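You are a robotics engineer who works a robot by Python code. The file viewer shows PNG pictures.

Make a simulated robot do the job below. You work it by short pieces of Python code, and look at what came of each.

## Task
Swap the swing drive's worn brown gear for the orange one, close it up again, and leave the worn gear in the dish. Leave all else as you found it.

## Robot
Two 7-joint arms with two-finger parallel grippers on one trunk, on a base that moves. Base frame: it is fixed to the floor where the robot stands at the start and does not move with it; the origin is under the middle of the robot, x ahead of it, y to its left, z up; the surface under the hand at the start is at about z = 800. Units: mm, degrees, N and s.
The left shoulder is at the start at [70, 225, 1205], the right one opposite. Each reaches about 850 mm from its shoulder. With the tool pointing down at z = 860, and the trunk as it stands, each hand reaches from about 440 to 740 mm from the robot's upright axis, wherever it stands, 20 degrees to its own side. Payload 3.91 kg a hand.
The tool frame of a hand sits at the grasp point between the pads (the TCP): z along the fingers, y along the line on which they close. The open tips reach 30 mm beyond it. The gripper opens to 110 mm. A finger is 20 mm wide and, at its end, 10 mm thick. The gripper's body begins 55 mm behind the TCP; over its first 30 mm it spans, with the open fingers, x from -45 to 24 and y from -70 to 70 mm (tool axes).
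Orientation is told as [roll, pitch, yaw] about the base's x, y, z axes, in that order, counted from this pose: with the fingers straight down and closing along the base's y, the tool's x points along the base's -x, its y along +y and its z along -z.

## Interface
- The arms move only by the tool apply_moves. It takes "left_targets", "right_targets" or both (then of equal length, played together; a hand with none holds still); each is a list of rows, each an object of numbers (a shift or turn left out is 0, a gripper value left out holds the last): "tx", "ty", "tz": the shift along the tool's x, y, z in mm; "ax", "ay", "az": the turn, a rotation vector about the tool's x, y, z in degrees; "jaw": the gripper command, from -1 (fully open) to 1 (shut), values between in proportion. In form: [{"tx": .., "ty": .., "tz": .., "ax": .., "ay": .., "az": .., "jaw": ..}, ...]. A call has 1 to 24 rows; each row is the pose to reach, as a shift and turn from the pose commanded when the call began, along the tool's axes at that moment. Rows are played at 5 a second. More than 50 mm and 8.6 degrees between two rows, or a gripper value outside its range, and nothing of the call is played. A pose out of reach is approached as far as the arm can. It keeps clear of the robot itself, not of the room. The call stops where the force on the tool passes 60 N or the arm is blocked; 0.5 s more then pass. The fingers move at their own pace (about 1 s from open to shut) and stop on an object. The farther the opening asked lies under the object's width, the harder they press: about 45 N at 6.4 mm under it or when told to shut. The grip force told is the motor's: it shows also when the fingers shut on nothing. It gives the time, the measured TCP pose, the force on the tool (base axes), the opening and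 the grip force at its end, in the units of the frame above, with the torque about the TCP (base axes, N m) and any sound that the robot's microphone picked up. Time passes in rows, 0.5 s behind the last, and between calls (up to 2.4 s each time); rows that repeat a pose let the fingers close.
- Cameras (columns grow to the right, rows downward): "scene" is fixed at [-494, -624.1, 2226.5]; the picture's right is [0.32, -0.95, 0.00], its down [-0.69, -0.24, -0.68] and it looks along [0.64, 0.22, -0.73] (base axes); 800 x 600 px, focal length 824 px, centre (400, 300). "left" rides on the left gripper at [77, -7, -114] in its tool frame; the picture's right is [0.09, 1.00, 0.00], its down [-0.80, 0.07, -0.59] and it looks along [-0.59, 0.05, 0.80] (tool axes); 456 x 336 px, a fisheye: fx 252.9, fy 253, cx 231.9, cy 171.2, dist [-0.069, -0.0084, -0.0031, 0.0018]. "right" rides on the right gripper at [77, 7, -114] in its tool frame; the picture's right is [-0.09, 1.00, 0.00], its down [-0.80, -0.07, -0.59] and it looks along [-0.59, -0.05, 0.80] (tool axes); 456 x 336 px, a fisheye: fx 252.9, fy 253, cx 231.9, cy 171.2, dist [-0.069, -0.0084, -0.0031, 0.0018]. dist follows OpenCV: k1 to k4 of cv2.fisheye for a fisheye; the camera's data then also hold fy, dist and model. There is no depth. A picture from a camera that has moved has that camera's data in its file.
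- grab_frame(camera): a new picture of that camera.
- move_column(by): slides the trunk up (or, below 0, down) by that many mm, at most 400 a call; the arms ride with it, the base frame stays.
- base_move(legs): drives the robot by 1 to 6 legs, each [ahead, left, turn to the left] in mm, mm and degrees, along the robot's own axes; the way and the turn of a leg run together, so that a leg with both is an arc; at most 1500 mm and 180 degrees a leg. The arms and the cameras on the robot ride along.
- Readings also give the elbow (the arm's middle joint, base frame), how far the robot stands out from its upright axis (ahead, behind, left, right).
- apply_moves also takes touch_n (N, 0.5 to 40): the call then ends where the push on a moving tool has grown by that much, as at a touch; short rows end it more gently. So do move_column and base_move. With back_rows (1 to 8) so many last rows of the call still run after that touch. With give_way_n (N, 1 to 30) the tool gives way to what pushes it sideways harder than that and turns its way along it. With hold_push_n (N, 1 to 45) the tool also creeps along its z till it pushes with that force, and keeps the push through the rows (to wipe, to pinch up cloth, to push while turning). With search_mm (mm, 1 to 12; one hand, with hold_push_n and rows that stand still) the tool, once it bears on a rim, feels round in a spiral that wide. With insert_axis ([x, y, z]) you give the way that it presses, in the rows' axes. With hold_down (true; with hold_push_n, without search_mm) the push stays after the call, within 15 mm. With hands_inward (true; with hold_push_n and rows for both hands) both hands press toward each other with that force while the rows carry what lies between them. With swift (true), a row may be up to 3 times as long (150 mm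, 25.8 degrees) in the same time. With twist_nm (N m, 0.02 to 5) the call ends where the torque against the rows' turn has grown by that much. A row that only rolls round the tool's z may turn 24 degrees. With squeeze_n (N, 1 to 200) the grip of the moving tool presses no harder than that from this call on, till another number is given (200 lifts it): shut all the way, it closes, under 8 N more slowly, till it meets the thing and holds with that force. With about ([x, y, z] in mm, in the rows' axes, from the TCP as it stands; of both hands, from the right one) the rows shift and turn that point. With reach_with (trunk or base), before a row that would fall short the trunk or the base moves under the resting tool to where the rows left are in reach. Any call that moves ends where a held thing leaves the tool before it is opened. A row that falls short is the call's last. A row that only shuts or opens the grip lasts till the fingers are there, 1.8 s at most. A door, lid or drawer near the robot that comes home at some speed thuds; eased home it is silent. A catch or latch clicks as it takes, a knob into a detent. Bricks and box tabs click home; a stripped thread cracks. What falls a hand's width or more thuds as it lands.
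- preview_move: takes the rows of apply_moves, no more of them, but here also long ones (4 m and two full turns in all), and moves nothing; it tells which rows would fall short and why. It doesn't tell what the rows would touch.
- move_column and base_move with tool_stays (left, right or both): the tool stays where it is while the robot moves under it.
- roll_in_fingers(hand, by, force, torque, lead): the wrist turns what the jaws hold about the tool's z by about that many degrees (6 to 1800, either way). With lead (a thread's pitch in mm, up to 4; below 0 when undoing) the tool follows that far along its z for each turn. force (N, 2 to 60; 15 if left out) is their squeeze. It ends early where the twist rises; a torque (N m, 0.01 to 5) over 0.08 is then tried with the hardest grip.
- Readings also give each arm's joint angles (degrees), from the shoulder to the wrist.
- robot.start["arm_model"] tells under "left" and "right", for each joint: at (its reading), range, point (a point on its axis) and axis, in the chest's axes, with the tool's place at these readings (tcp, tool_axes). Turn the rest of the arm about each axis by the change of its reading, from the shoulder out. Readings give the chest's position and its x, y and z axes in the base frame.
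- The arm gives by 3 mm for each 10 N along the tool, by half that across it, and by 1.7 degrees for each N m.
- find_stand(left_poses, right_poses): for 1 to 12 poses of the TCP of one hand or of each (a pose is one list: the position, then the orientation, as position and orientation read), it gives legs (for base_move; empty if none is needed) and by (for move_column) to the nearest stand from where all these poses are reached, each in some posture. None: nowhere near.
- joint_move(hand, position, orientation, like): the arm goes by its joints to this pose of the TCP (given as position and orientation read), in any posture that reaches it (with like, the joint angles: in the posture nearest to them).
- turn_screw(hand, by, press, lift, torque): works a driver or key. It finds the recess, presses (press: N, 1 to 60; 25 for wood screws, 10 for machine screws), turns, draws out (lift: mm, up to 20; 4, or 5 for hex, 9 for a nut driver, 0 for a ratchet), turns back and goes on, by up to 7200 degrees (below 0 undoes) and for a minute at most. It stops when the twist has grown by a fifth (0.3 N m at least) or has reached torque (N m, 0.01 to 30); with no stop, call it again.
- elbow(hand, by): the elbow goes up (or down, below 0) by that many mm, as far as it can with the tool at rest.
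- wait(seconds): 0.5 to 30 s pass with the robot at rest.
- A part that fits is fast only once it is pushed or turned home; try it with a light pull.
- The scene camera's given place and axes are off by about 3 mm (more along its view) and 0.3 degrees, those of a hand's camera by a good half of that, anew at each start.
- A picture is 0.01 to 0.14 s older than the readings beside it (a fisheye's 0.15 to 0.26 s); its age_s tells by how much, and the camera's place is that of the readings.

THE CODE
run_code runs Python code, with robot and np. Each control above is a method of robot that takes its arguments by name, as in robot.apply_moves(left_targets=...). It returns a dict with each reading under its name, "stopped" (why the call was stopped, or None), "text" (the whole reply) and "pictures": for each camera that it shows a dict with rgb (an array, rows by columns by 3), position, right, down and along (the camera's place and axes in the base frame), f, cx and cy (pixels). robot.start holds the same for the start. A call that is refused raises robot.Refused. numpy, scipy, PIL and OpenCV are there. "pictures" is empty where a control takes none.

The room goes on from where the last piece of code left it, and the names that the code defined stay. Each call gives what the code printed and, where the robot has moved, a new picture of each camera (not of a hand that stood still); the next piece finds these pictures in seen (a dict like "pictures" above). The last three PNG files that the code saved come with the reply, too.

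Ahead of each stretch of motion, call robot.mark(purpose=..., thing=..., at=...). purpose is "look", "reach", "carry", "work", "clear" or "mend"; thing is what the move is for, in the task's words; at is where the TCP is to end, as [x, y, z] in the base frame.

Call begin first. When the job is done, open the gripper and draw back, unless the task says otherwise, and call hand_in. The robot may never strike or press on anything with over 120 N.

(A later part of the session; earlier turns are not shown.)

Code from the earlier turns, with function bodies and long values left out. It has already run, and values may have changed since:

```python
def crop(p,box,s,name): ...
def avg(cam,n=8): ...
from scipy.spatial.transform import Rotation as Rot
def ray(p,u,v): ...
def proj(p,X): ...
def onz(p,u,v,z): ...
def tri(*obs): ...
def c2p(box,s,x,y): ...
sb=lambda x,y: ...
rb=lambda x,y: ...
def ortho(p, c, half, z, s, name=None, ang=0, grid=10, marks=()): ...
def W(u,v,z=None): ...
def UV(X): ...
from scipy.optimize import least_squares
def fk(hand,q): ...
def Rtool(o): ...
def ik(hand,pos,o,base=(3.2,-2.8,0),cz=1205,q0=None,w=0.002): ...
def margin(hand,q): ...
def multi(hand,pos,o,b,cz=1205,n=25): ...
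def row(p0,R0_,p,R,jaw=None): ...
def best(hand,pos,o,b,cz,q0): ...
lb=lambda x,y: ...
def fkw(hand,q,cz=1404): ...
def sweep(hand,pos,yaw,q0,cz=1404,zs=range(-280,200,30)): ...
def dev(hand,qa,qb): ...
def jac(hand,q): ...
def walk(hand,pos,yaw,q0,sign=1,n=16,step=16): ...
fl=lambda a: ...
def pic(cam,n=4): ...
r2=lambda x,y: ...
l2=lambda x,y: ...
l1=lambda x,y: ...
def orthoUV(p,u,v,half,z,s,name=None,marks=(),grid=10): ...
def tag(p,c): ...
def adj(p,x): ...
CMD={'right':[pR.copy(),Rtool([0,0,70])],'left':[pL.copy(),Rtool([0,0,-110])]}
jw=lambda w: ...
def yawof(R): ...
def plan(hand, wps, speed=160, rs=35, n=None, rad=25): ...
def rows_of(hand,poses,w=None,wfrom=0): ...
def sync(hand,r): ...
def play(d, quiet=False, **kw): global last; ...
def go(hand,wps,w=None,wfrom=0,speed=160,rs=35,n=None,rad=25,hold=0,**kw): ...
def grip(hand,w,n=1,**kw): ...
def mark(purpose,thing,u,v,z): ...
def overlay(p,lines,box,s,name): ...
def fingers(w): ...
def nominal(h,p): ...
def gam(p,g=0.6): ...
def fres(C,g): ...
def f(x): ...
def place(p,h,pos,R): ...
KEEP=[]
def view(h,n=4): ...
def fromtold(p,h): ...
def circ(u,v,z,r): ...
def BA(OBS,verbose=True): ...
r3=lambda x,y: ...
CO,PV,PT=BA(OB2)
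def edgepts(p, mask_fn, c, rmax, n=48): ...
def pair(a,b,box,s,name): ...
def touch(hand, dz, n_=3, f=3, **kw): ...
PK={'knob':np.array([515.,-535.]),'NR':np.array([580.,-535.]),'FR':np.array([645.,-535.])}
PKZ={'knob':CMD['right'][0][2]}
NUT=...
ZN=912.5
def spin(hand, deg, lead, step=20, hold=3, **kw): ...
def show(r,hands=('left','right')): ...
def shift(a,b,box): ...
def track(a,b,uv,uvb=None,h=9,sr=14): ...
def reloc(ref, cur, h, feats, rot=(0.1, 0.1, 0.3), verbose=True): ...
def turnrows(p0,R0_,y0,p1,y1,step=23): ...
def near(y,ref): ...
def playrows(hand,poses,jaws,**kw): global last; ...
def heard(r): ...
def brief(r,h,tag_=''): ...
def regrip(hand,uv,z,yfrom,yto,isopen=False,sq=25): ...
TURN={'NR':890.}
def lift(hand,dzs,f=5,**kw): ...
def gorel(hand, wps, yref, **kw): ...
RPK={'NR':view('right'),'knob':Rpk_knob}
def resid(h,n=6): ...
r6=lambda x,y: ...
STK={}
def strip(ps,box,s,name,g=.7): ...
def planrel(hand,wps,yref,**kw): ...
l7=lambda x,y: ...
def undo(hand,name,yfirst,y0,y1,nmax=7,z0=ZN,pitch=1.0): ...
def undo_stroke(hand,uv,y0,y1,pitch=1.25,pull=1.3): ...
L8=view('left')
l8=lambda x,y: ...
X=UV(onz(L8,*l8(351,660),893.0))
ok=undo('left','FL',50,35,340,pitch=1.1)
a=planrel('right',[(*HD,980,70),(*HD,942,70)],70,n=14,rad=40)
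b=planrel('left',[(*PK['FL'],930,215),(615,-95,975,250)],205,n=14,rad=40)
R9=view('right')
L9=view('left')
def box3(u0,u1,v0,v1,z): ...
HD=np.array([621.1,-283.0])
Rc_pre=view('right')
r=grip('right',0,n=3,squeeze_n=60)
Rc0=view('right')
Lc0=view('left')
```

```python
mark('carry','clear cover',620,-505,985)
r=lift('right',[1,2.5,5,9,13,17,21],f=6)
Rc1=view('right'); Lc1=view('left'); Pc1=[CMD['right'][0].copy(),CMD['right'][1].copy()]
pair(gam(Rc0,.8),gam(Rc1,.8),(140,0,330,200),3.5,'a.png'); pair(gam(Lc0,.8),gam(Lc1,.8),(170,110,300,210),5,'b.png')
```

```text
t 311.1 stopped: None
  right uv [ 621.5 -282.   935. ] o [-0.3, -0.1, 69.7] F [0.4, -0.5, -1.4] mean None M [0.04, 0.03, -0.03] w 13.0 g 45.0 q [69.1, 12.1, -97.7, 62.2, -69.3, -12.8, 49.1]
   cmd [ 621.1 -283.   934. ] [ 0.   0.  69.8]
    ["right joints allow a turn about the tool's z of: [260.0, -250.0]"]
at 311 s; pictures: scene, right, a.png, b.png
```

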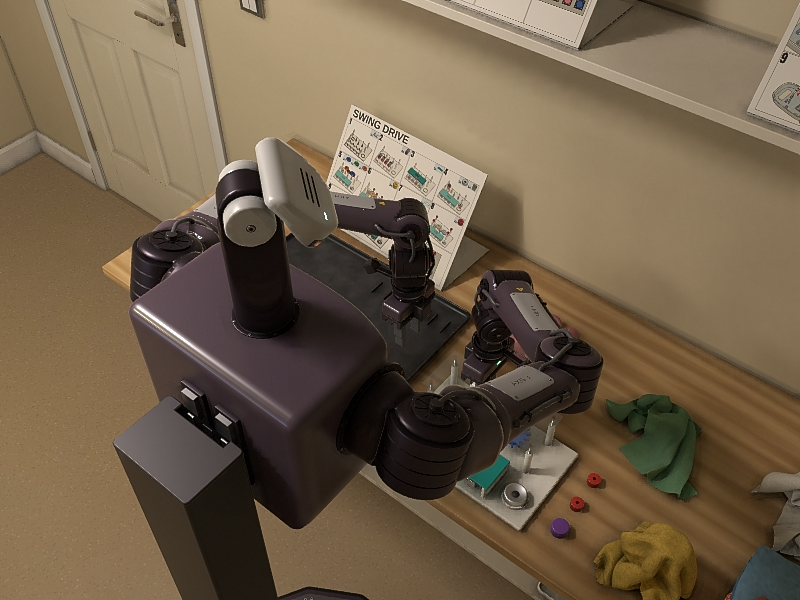

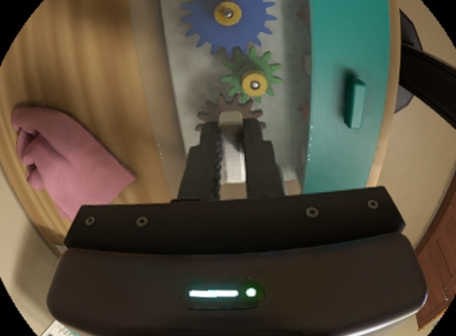

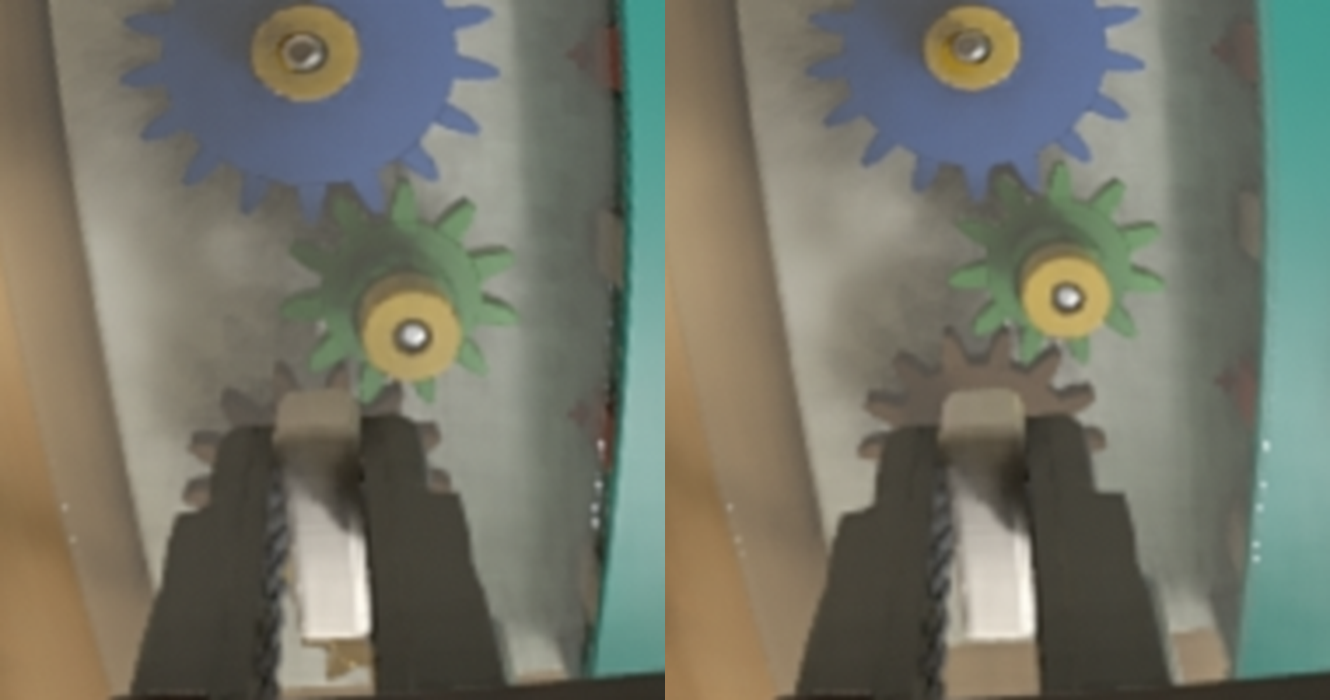

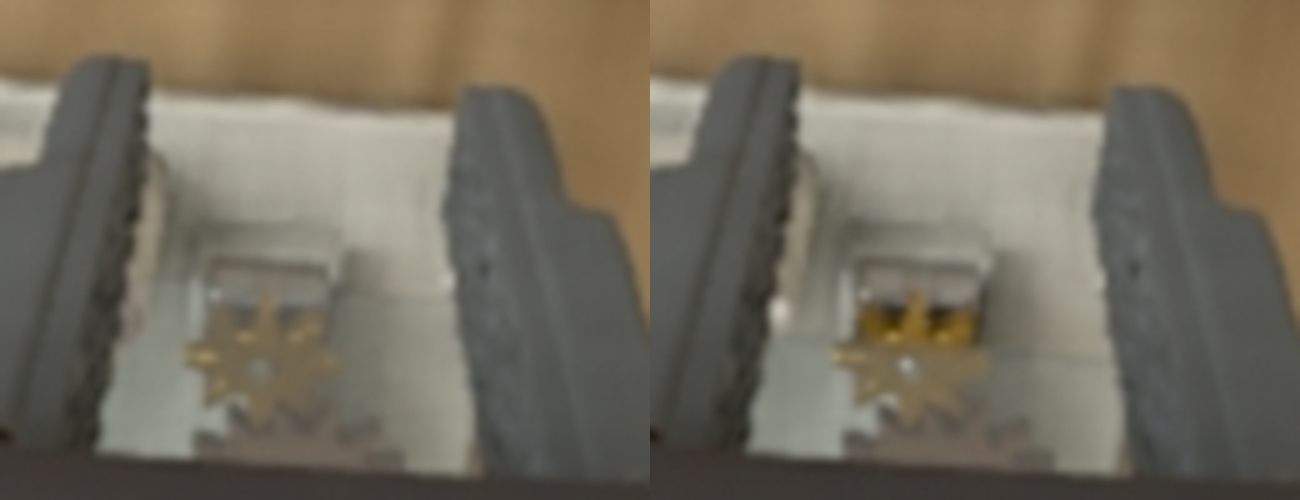

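```python
SH=np.array([623.5,-258.0])
a=planrel('right',[(621,-283,975),(620,-505,985)],70,n=13,rad=35)
b=[tuple(CMD['left'])]*3+planrel('left',[(*SH,965,250),(*SH,925,250)],250,n=13,rad=35)
a=a+[a[-1]]*3
print('gap',[int(UV(q[0])[1]-10-(UV(p[0])[1]+120)) for p,q in zip(a,b)])
mark('reach','yellow collar of the worn gear',*SH,893)
r=play({'right':(a,None,0),'left':(b,40,0)})
L10=view('left')
overlay(gam(L10,.8),[circ(*SH,873.3,9),circ(603.7,-304,873.3,9)],(150,20,320,200),6,'a.png')
```

```text
gap [58, 58, 68, 88, 101, 108, 114, 120, 126, 131, 135, 131, 120, 117, 117, 117]
t 315.4 stopped: None
  right uv [ 618.2 -503.8  986.4] o [-0.3, -0.1, 69.7] F [-0.4, 0.5, -1.2] mean None M [0.03, -0.01, -0.01] w 13.0 g 45.4 q [74.7, 45.9, -97.1, 80.6, -69.9, -7.9, 34.0]
  left uv [ 624.3 -259.1  927.3] o [-0.2, 0.0, -110.1] F [1.2, 0.3, -0.2] mean None M [0.0, -0.02, 0.01] w 40.4 g 0.1 q [66.5, -5.0, -96.1, 42.6, -69.7, -12.8, 46.6]
   cmd [ 620. -505.  985.] [ 0.   0.  69.8]
   cmd [ 623.5 -258.   925. ] [   0.    0. -110.]
    ["left joints allow a turn about the tool's z of: [250.0, -190.0]", "right joints allow a turn about the tool's z of: [140.0, -220.0]"]
at 315 s; pictures: scene, right, left, a.png
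```

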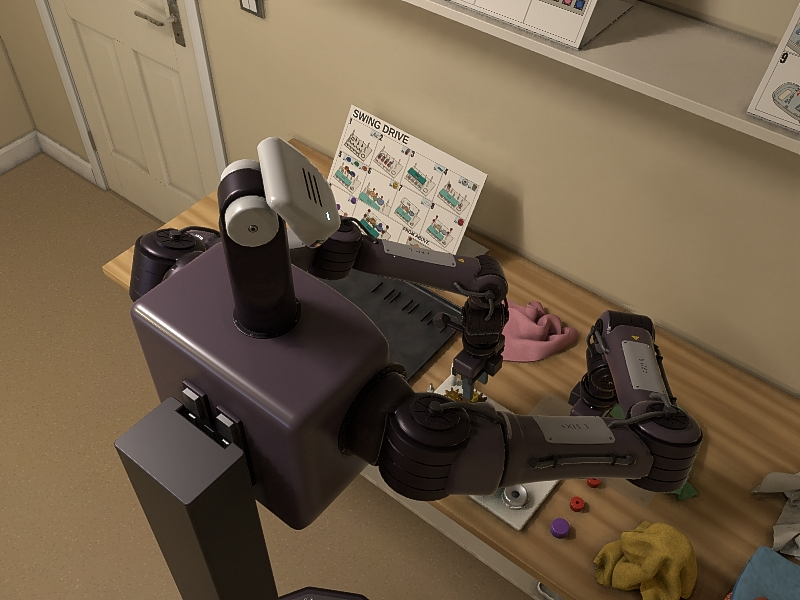

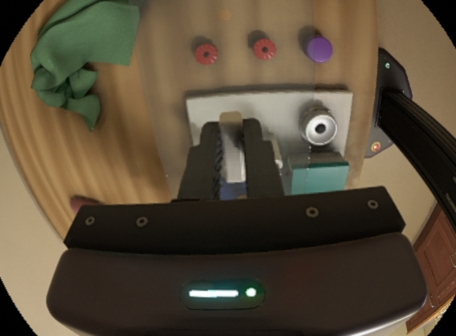

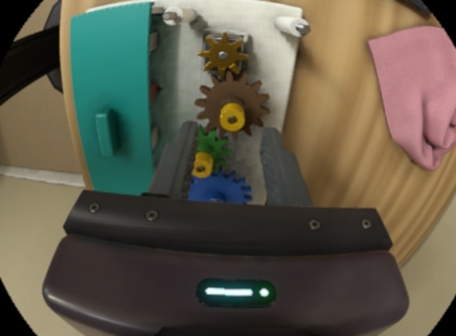

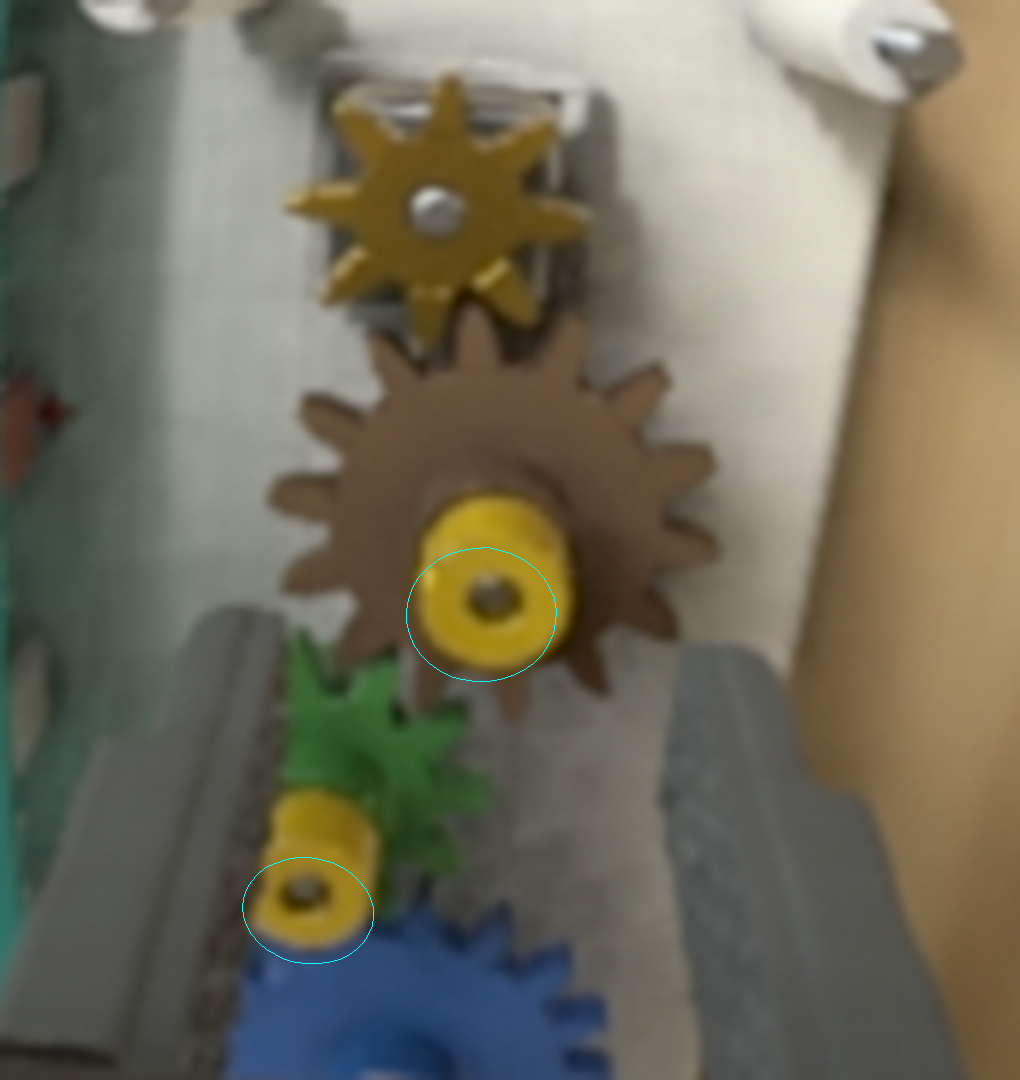

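```python
l10=lambda x,y:c2p((150,20),6,x,y)
crop(gam(L10,.8),(150,0,320,60),7,'b.png')
def pnp(cur,h,pts,sig=(3,3,3,.15,.15,.5)):
    def pose(x): return cur['tp']+x[:3],Rot.from_rotvec(np.radians(x[3:])).as_matrix()@cur['tR']
    def f(x):
        q=place(cur,h,*pose(x)); return np.r_[np.concatenate([(proj(q,X)-np.array(uv))/.4 for X,uv in pts]),x/np.array(sig)]
    s=least_squares(f,np.zeros(6)); print('pnp d',UV(s.x[:3]).round(2).tolist(),s.x[3:].round(2).tolist(),'res',np.round(s.fun[:-6]*.4,1))
    q=place(cur,h,*pose(s.x)); KEEP.append(q); return q
q10=pnp(L10,'left',[(PT['pin'],l10(435,210)),(PT['gcol'],l10(305,897)),(W(662.7,-181.9,893),l10(935,60)),(W(580.8,-181.6,893),(166.0,18.5))])
for z in (873.3,): print('collar',UV(onz(q10,*l10(495,600),z)),'rim',[UV(onz(q10,*l10(*a),z)) for a in [(420,598),(573,602),(497,667),(495,535)]])
for z in (858,860,862,864): print('collar foot',z,UV(onz(q10,*l10(497,495),z)))
for z in (844,846,848,850): print('hub foot',z,UV(onz(q10,*l10(497,462),z)))
tips=[(477,308),(577,312),(665,370),(715,462),(720,552),(677,636),(605,693),(513,718),(420,712),(340,668),(283,590),(271,497),(303,402),(376,335)]
def fitcirc(Pn):
    A=np.c_[2*Pn,np.ones(len(Pn))]; s=np.linalg.lstsq(A,(Pn**2).sum(1),rcond=None)[0]; return s[:2],np.sqrt(s[2]+s[:2]@s[:2])
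for z in (844,846,848,850):
    Pn=np.array([UV(onz(q10,*l10(*a),z))[:2] for a in tips]); c,rr=fitcirc(Pn); print(z,c,rr)
orthoUV(gam(q10,.8),618,-258,70,847,7,'a.png')
```

```text
pnp d [0.84, 0.78, 3.39] [-0.08, 0.04, -0.11] res [-0.4  1.1  0.5 -0.2 -0.   0.1 -0.1 -0.9]
collar [ 625.9 -256.6  873.3] rim [array([ 616.8, -257. ,  873.3]), array([ 635.4, -256. ,  873.3]), array([ 627. , -265.8,  873.3]), array([ 625.2, -247.9,  873.3])]
collar foot 858 [ 625.5 -248.5  858. ]
collar foot 860 [ 625.4 -247.7  860. ]
collar foot 862 [ 625.4 -247.   862. ]
collar foot 864 [ 625.3 -246.2  864. ]
hub foot 844 [ 625.6 -248.8  844. ]
hub foot 846 [ 625.5 -248.1  846. ]
hub foot 848 [ 625.5 -247.4  848. ]
hub foot 850 [ 625.4 -246.7  850. ]
844 [ 626.2 -257.9] 32.04096350346888
846 [ 626.1 -257.1] 31.71668288083952
848 [ 626.  -256.3] 31.392402258192952
850 [ 626.  -255.5] 31.06812163555581
at 315 s; pictures: b.png, a.png
```

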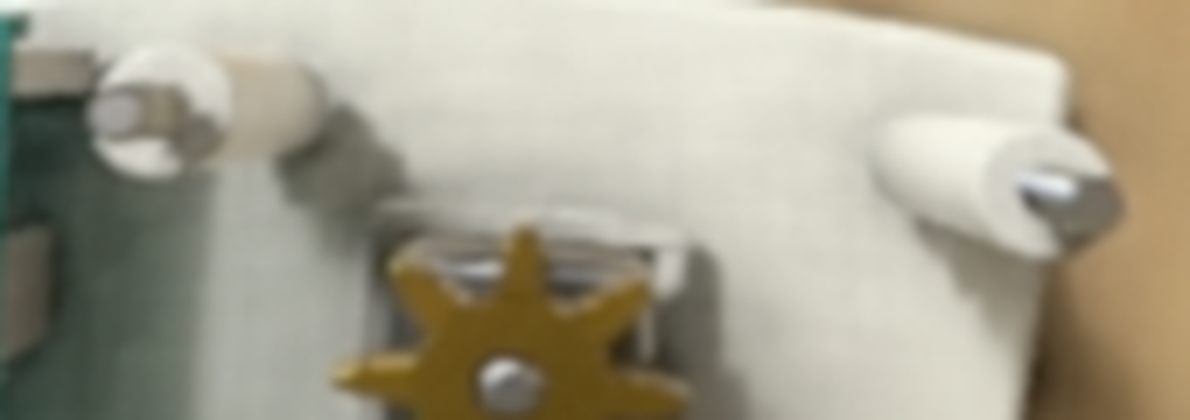

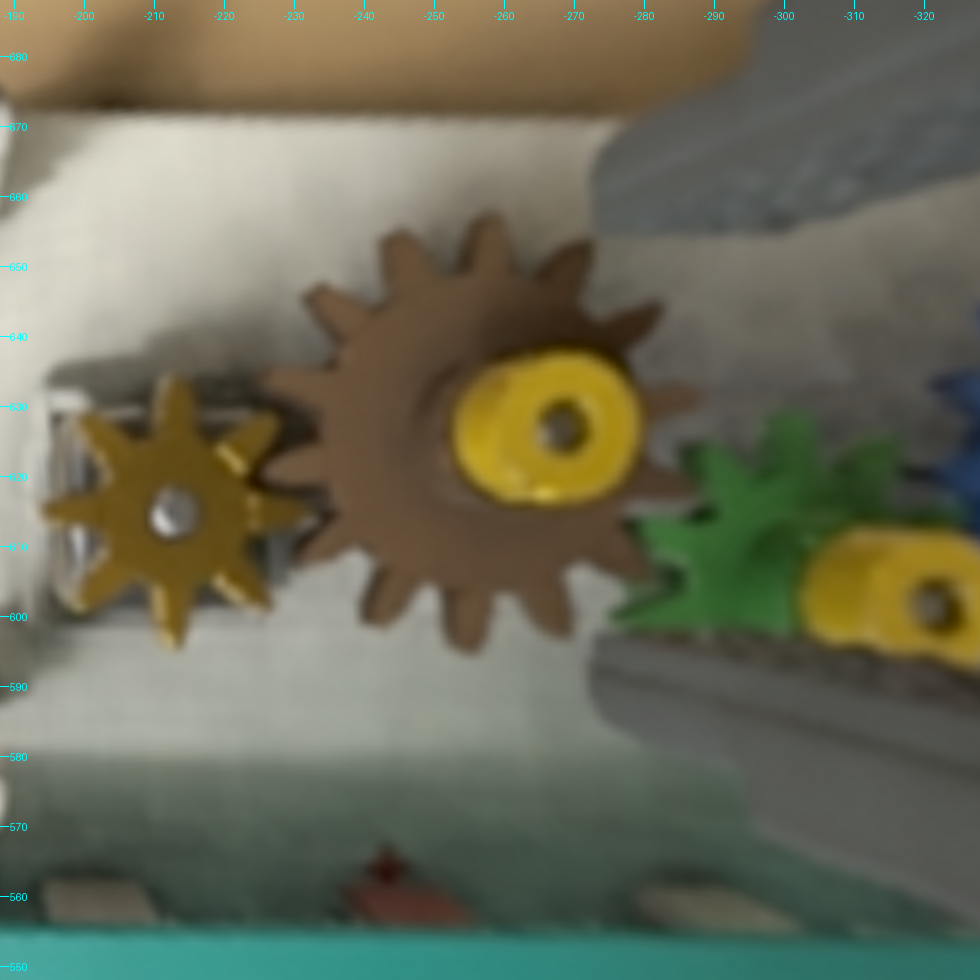

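```python
q10=pnp(L10,'left',[(PT['pin'],l10(435,210)),(PT['gcol'],l10(305,897)),(W(662.7,-181.9,893),c2p((150,0),7,1090,207)),(W(580.8,-181.6,893),c2p((150,0),7,115,115))])
SH0=UV(onz(q10,*l10(496,600),873.3)); print('shaft in the drive frame',SH0)
DL=UV(q10['tp'])-UV(L10['tp']); print('hand offset',DL)
T=np.r_[SH0[:2],892.5]-DL; print(T)
r=go('left',[(*T,-110)],w=32,speed=55)
Lq0=view('left')
overlay(gam(Lq0,.8),[circ(*T[:2],T[2]-19.2,9.2),circ(*T[:2],T[2]-32.5,9.2)],(170,80,300,200),7,'a.png')
```

```text
pnp d [1.06, -0.04, 2.76] [0.07, 0.0, 0.1] res [-0.4  0.4 -0.  -0.4  0.5 -0.2 -0.1  0.3]
shaft in the drive frame [ 626.2 -256.9  873.3]
hand offset [ 1.1 -0.   2.8]
[ 625.2 -256.9  889.7]
t 316.9 stopped: None
  left uv [ 625.  -256.5  891.7] o [-0.1, -0.3, -110.0] F [0.2, 0.4, 0.1] mean None M [0.02, -0.02, -0.01] w 32.5 g 0.1 q [63.2, -8.7, -98.3, 33.3, -65.1, -11.0, 41.5]
   cmd [ 625.2 -256.9  889.7] [   0.    0. -110.]
    ["left joints allow a turn about the tool's z of: [250.0, -200.0]"]
at 317 s; pictures: scene, left, a.png
```

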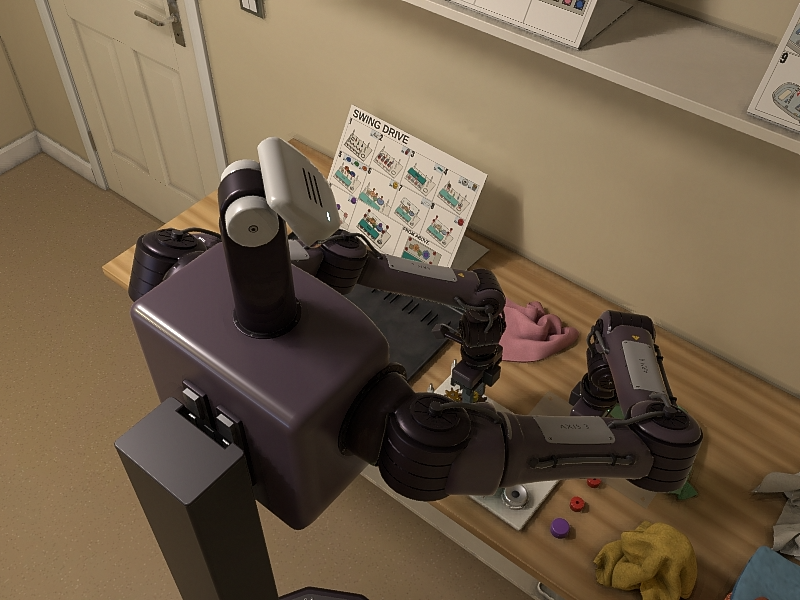

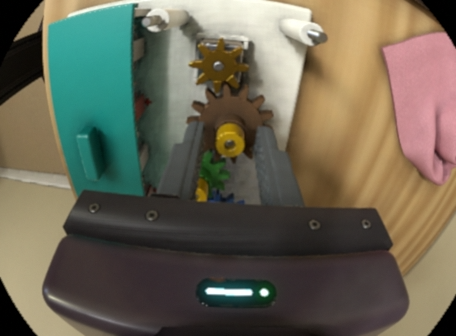

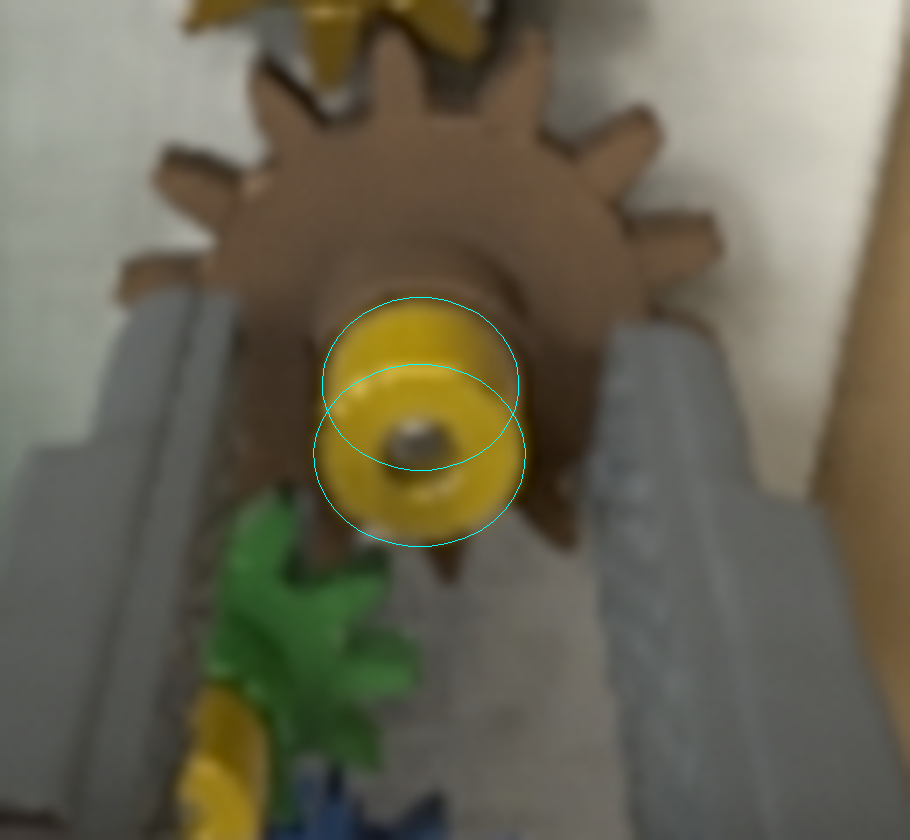

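```python
r=grip('left',0,n=2,squeeze_n=35); Lq1=view('left'); Pq1=[CMD['left'][0].copy(),CMD['left'][1].copy()]
if r['left_width']<19.5:
    mark('work','yellow collar',T[0],T[1],T[2]+5)
    r=lift('left',[1.2,2.5,3.8,5,5,5],f=11)
    Lq2=view('left'); pair(gam(Lq1,.8),gam(Lq2,.8),(180,60,280,180),6,'a.png')
```

```text
t 318.9 stopped: None
  left uv [ 625.5 -256.9  891.7] o [-0.2, 0.0, -110.2] F [1.1, -1.4, 0.3] mean [0.49, -0.1, 0.13] M [-0.01, -0.03, -0.04] w 19.2 g 30.3 q [63.2, -9.4, -98.4, 32.2, -65.3, -10.8, 41.2]
   cmd [ 625.2 -256.9  889.7] [   0.    0. -110.]
    ["left joints allow a turn about the tool's z of: [250.0, -200.0]"]
t 320.4 stopped: None
  left uv [ 624.5 -258.6  895.8] o [-0.2, 0.0, -110.1] F [0.4, -0.3, -0.1] mean [0.85, -0.08, -0.56] M [-0.03, -0.06, 0.0] w 16.9 g 30.4 q [63.6, -8.5, -97.9, 34.2, -65.9, -11.5, 42.2]
   cmd [ 625.2 -256.9  894.7] [   0.    0. -110.]
    ["left joints allow a turn about the tool's z of: [250.0, -200.0]"]
at 320 s; pictures: scene, left, a.png
```

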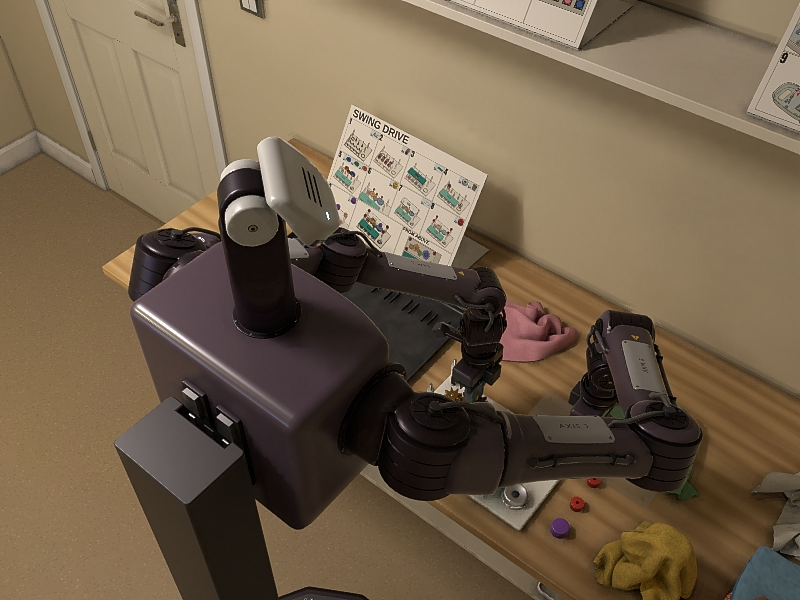

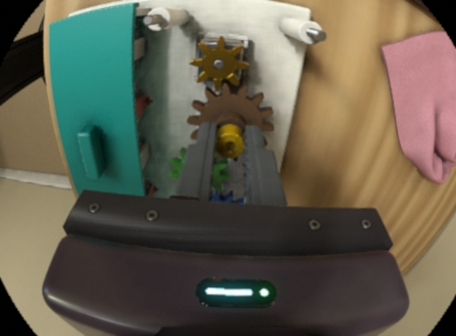

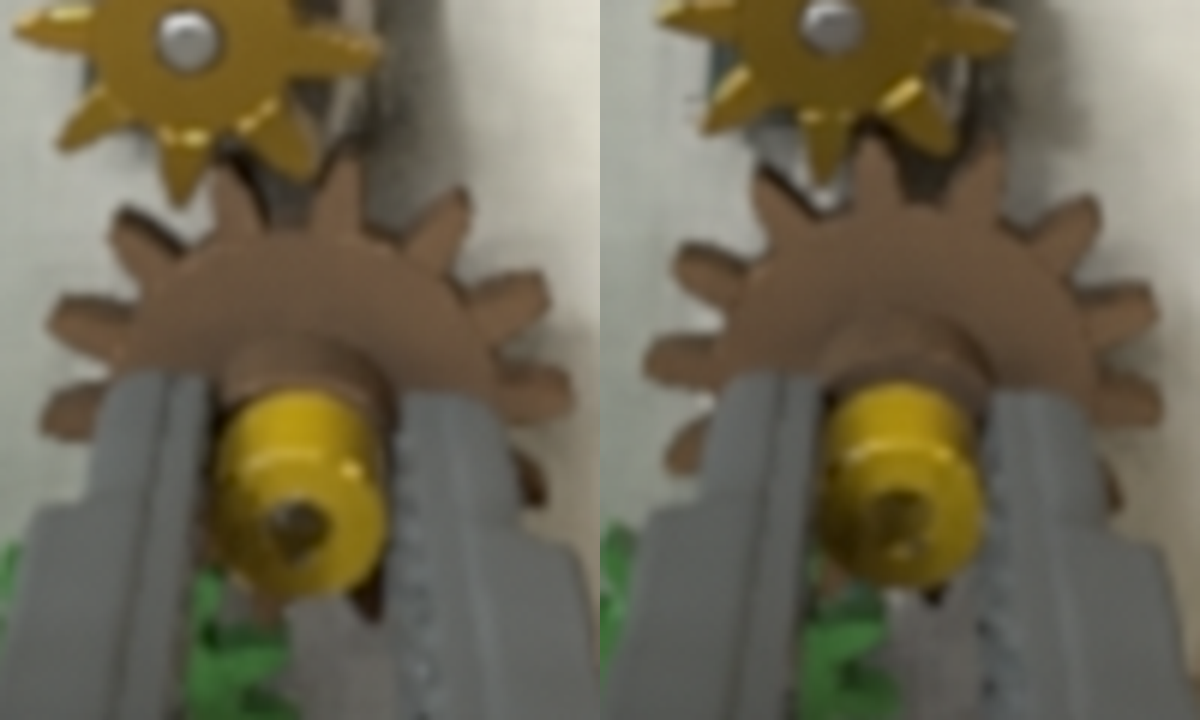

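```python
mark('carry','yellow collar',*PK['col'],836)
r=lift('left',[2,5,9,13],f=6)
assert not r['stopped']
Lq3=view('left')
r=gorel('left',[(T[0],T[1],948,250),(*PK['col'],940,250),(*PK['col'],843,250)],250,speed=170,rad=25)
assert not r['stopped']
r=touch('left',14,n_=6,f=3)
PKZ['col']=CMD['left'][0][2]; RPK['col']=view('left'); print(PKZ)
pair(gam(Lq3,.8),gam(RPK['col'],.8),(180,60,280,180),6,'a.png')
```

```text
t 321.6 stopped: None
  left uv [ 625.1 -257.9  909.5] o [-0.2, 0.0, -110.1] F [0.4, 0.3, 0.9] mean None M [-0.04, 0.0, -0.02] w 16.9 g 31.6 q [64.8, -7.0, -96.9, 37.6, -67.5, -12.3, 43.7]
   cmd [ 625.2 -256.9  907.7] [   0.    0. -110.]
    ["left joints allow a turn about the tool's z of: [250.0, -200.0]"]
t 325.5 stopped: None
  left uv [644.8 -38.  843.1] o [-0.2, 0.0, -110.1] F [0.4, 0.2, 0.2] mean None M [0.02, -0.01, 0.0] w 16.9 g 31.1 q [60.1, 19.0, -98.3, 44.4, -57.0, -7.2, 25.4]
   cmd [645. -35. 843.] [   0.    0. -110.]
    ["left joints allow a turn about the tool's z of: [230.0, -290.0]"]
t 327.3 stopped: stopped in row 6 (left hand): the force on the tool changed by as much as was asked; the commanded pose now lies on the row's line, as far along as the tool got
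  left uv [644.5 -35.6 834.4] o [-0.3, 0.0, -110.1] F [-0.9, -0.4, 1.3] mean None M [0.02, 0.03, 0.01] w 16.9 g 30.9 q [59.2, 17.3, -98.6, 41.0, -56.1, -6.3, 24.2]
   cmd [644.5 -35.6 834.4] [  -0.3    0.  -110.1]
    ["left joints allow a turn about the tool's z of: [230.0, -290.0]", "stopped in row 6 (left hand): the force on the tool changed by as much as was asked; the commanded pose now lies on the row's line, as far along as the tool got"]
{'knob': np.float64(833.0), 'NR': np.float64(833.0), 'FR': np.float64(831.4), 'NL': np.float64(836.4), 'FL': np.float64(837.6), 'col': np.float64(834.4)}
at 327 s; pictures: scene, left, a.png
```

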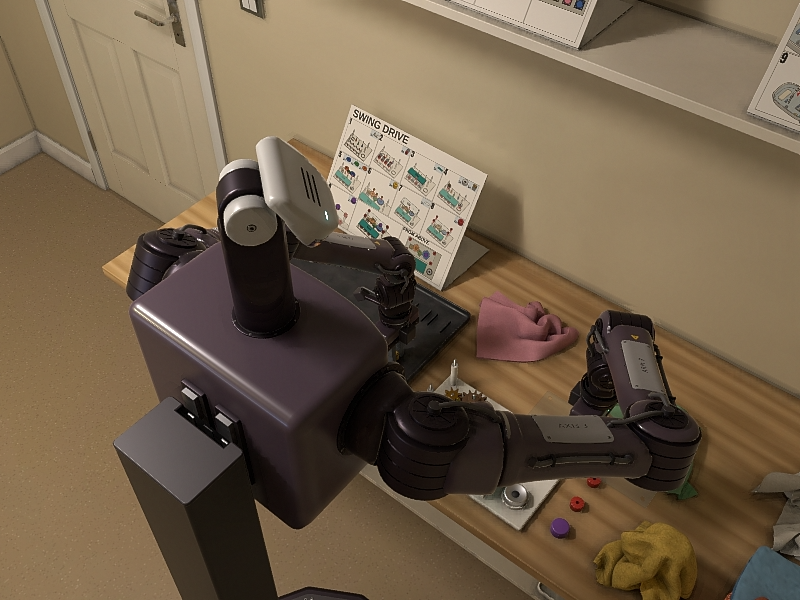

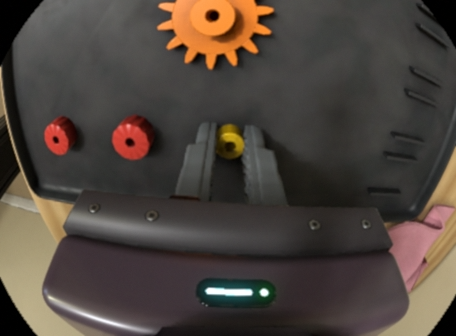

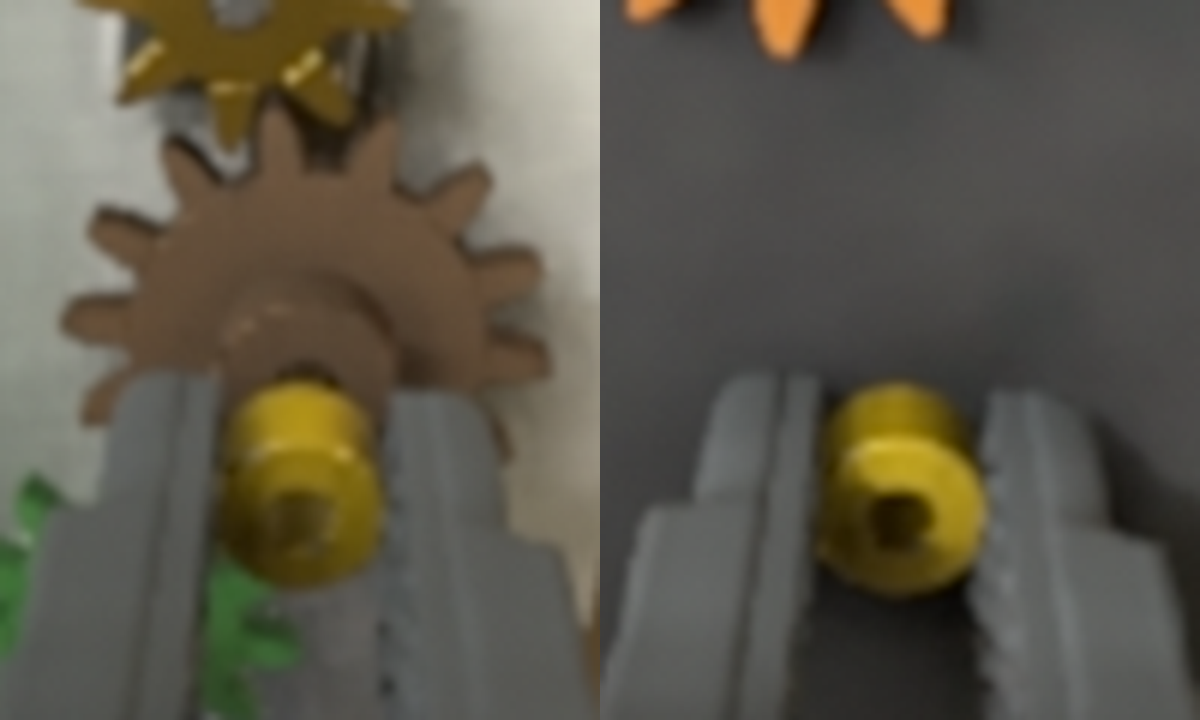

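```python
mark('clear','yellow collar',*PK['col'],900)
r=grip('left',34,quiet=True)
mark('reach','worn brown gear',T[0],T[1],880)
r=gorel('left',[(*PK['col'],948,250),(T[0],T[1],948,250),(T[0],T[1],908,250)],250,speed=170,rad=25)
L11=view('left')
crop(gam(L11,.8),(150,0,330,180),6,'a.png')
crop(gam(RPK['col'],.8),(150,0,290,80),8,'b.png')
```

```text
t 332.0 stopped: None
  left uv [ 626.5 -258.7  908.2] o [-0.2, 0.1, -110.0] F [1.0, 0.4, 0.1] mean None M [-0.02, 0.03, 0.03] w 33.8 g 0.1 q [64.0, -7.5, -95.1, 36.0, -67.7, -13.7, 42.1]
   cmd [ 625.2 -256.9  908. ] [   0.    0. -110.]
    ["left joints allow a turn about the tool's z of: [250.0, -200.0]"]
at 332 s; pictures: scene, left, a.png, b.png
```

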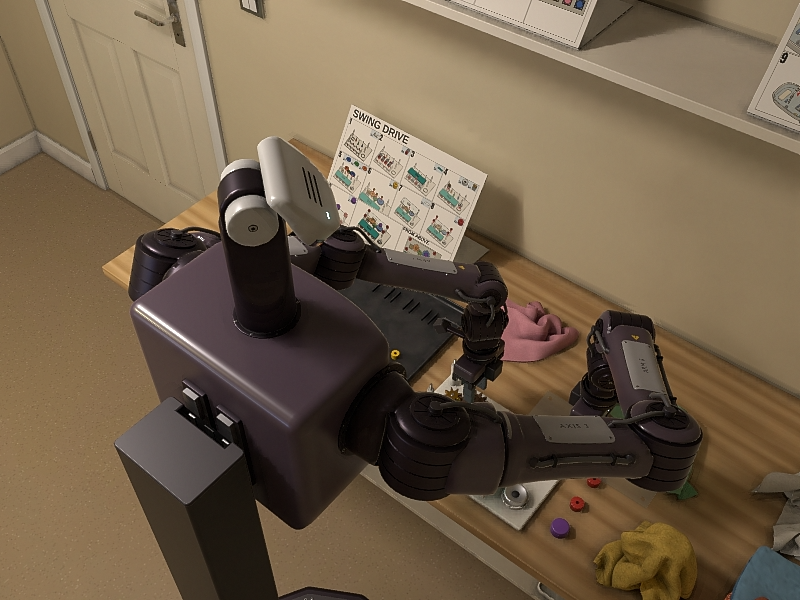

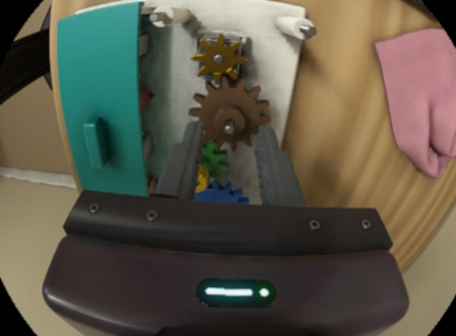

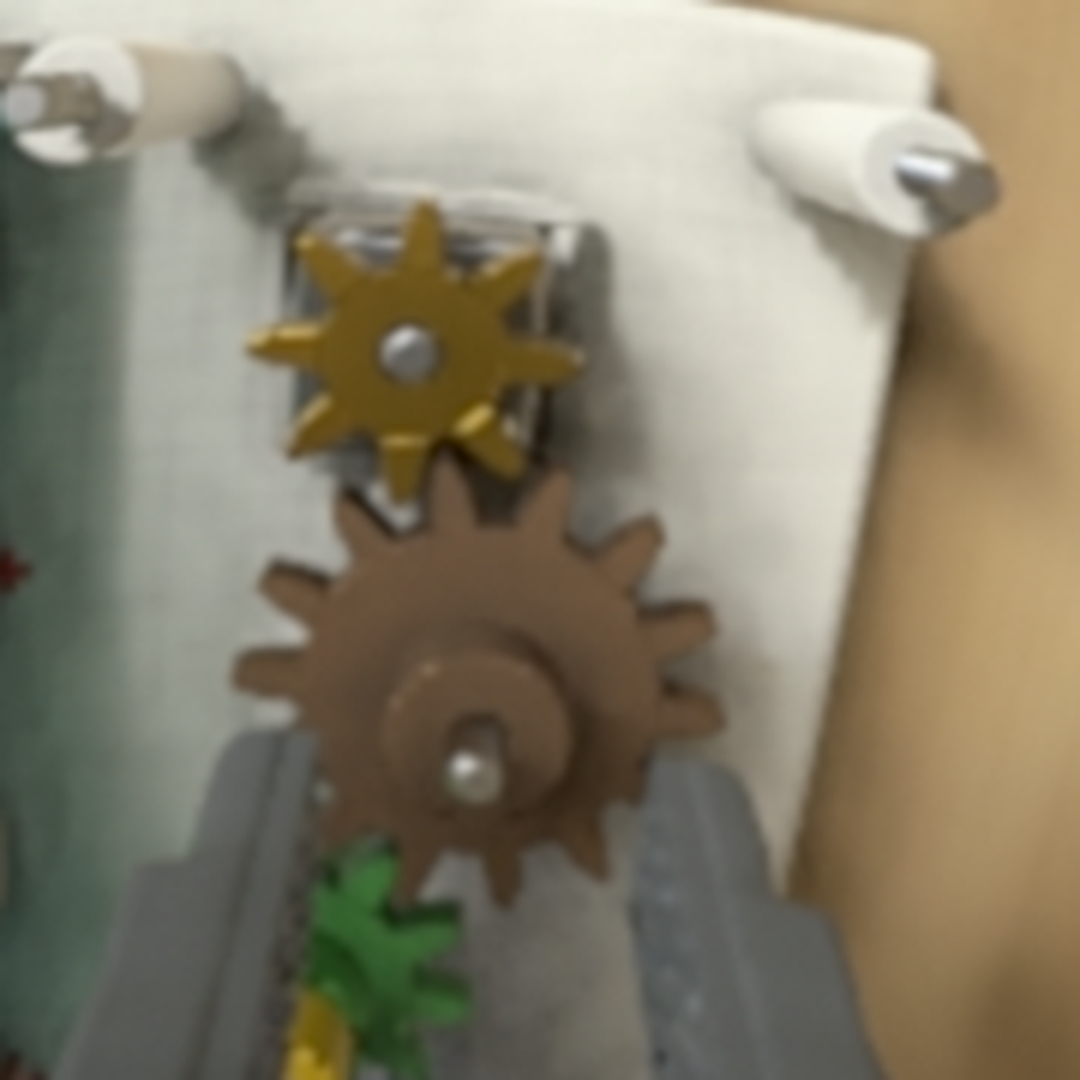

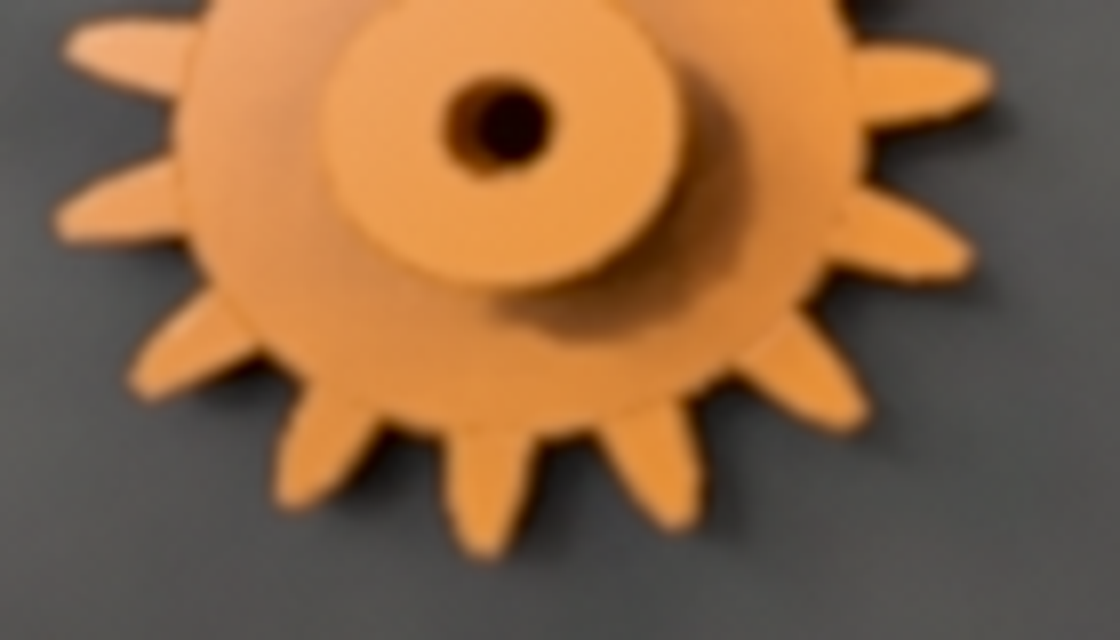

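```python
l11=lambda x,y:c2p((150,0),6,x,y)
q11=pnp(L11,'left',[(PT['pin'],l11(409,353)),(W(662.7,-181.9,893),l11(970,187)),(W(580.8,-181.6,893),l11(22,104))])
pp,RR=reloc(q10,L11,'left',[(222,55,848),(305,29,891),(166,16,891),(106,130,862),(300,8,812),(205,103,847),(268,100,847)])
print(UV(q11['tp']),UV(pp))
for z in (870,872,874,876): print('shaft top',z,UV(onz(q11,*l11(473,775),z)))
for z in (858,860,862,864): print('hub top',z,UV(onz(q11,*l11(477,738),z)),[UV(onz(q11,*l11(*a),z)) for a in [(385,735),(572,742),(480,655)]])
tips=[(445,462),(560,474),(657,520),(714,617),(722,718),(602,880),(506,907),(407,900),(235,678),(265,572),(341,497)]
for z in (846,848,850,852):
    Pn=np.array([UV(onz(q11,*l11(*a),z))[:2] for a in tips]); c,rr=fitcirc(Pn); an=np.arctan2(*(Pn-c).T[::-1]); print(z,c,rr,np.degrees(np.angle(np.exp(14j*an).mean()))/14)
print('hub foot',[UV(onz(q11,*l11(480,622),z)) for z in (846,848,850,852)])
qo_=RPK['col']; o8=lambda x,y:c2p((150,0),8,x,y)
otips=[(64,50),(55,225),(135,395),(287,510),(487,558),(683,530),(866,422),(976,262),(994,77)]
for z in (810,812,814):
    Pn=np.array([UV(onz(qo_,*o8(*a),z))[:2] for a in otips]); c,rr=fitcirc(Pn); an=np.arctan2(*(Pn-c).T[::-1]); print('orange',z,c,rr,np.degrees(np.angle(np.exp(14j*an).mean()))/14,np.degrees(an))
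for z in (822,826): print('orange hub',z,UV(onz(qo_,*o8(499,127),z)),[UV(onz(qo_,*o8(*a),z)) for a in [(321,125),(684,125),(443,127),(555,127)]])
```

```text
pnp d [1.76, -1.16, 1.83] [-0.02, 0.04, 0.23] res [-0.3  0.2  0.1 -0.2  0.1  0.1]
reloc d [1.95, -1.1, 2.24] [-0.03, 0.03, 0.38] res [ 0.3  0.1  0.  -0.  -0.  -0.5  1.   1.5 -0.1 -0.  -0.1 -1.5 -0.3  1.1] cc [0.97, 0.95, 0.93, 1.0, 1.0, 0.98, 0.98]
[ 626.9 -258.1  909.8] [ 627.1 -258.   910.2]
shaft top 870 [ 626.  -257.5  870. ]
shaft top 872 [ 625.9 -256.4  872. ]
shaft top 874 [ 625.8 -255.4  874. ]
shaft top 876 [ 625.8 -254.4  876. ]
hub top 858 [ 626.4 -258.4  858. ] [array([ 615.4, -259. ,  858. ]), array([ 637.8, -257.9,  858. ]), array([ 625.8, -247.6,  858. ])]
hub top 860 [ 626.4 -257.5  860. ] [array([ 615.4, -258. ,  860. ]), array([ 637.6, -257. ,  860. ]), array([ 625.8, -246.7,  860. ])]
hub top 862 [ 626.3 -256.6  862. ] [array([ 615.5, -257.1,  862. ]), array([ 637.4, -256. ,  862. ]), array([ 625.7, -245.9,  862. ])]
hub top 864 [ 626.2 -255.6  864. ] [array([ 615.6, -256.1,  864. ]), array([ 637.2, -255.1,  864. ]), array([ 625.6, -245.1,  864. ])]
846 [ 626.6 -258.3] 31.74763704103219 -0.4840744395170019
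848 [ 626.6 -257.4] 31.389165237310745 -0.4840744395168635
850 [ 626.5 -256.5] 31.030693433595705 -0.48407443951707796
852 [ 626.4 -255.6] 30.67222162988255 -0.48407443951709717
hub foot [array([ 625.8, -247.9,  846. ]), array([ 625.7, -247.2,  848. ]), array([ 625.7, -246.4,  850. ]), array([ 625.6, -245.7,  852. ])]
orange 810 [630.1  42. ] 31.982893890435776 -12.282090250968526 [ 168.4 -167.  -140.8 -115.4  -89.2  -64.5  -37.6  -12.    13.3]
orange 812 [630.3  42. ] 31.51849857734573 -12.282090250971086 [ 168.4 -167.  -140.8 -115.4  -89.2  -64.5  -37.6  -12.    13.3]
orange 814 [630.4  42. ] 31.05410326428943 -12.282090250968139 [ 168.4 -167.  -140.8 -115.4  -89.2  -64.5  -37.6  -12.    13.3]
orange hub 822 [630.  42. 822.] [array([619.1,  41.9, 822. ]), array([641. ,  42.9, 822. ]), array([626.6,  41.9, 822. ]), array([633.4,  42.2, 822. ])]
orange hub 826 [630.3  42.  826. ] [array([619.8,  41.9, 826. ]), array([641. ,  42.9, 826. ]), array([627. ,  41.9, 826. ]), array([633.6,  42.2, 826. ])]
at 332 s; pictures: none, as the robot has not moved
```

```python
CMD['left']=[(q11['tp']+pp)/2,Rtool([0,0,-109.8])]
SH=np.array([626.3,-256.9]); ZG=881.7
r=go('left',[(*SH,ZG,-110)],speed=50)
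r=grip('left',0,n=2,squeeze_n=35); Lg0=view('left')
mark('work','worn brown gear',*SH,ZG+36)
r=lift('left',[1.2,2.5,4,6,6],f=10)
Lg1=view('left')
pair(gam(Lg0,.8),gam(Lg1,.8),(170,40,290,190),5,'a.png')
```

```text
t 334.0 stopped: None
  left uv [ 625.2 -256.5  881.3] o [-0.2, 0.1, -110.0] F [0.3, -0.1, -0.1] mean None M [-0.01, 0.02, -0.01] w 33.8 g 0.1 q [61.2, -10.9, -96.9, 27.9, -64.1, -12.0, 37.9]
   cmd [ 626.3 -256.9  881.7] [   0.    0. -110.]
    ["left joints allow a turn about the tool's z of: [250.0, -200.0]"]
t 335.4 stopped: None
  left uv [ 625.2 -257.1  881.3] o [0.2, -0.2, -110.0] F [0.4, -2.7, 2.7] mean [0.4, -0.95, 1.24] M [-0.04, -0.03, -0.02] w 20.2 g 30.2 q [61.2, -10.1, -96.7, 29.2, -63.8, -12.5, 38.3]
   cmd [ 626.3 -256.9  881.7] [   0.    0. -110.]
    ["left joints allow a turn about the tool's z of: [250.0, -200.0]"]
t 337.0 stopped: None
  left uv [ 624.6 -256.1  885.9] o [0.1, -0.2, -110.0] F [1.2, -0.5, -0.2] mean None M [0.02, -0.02, -0.03] w 20.2 g 30.5 q [61.8, -9.4, -96.2, 31.1, -64.7, -13.0, 39.2]
   cmd [ 626.3 -256.9  887.7] [   0.    0. -110.]
    ["left joints allow a turn about the tool's z of: [250.0, -200.0]"]
at 337 s; pictures: scene, left, a.png
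```

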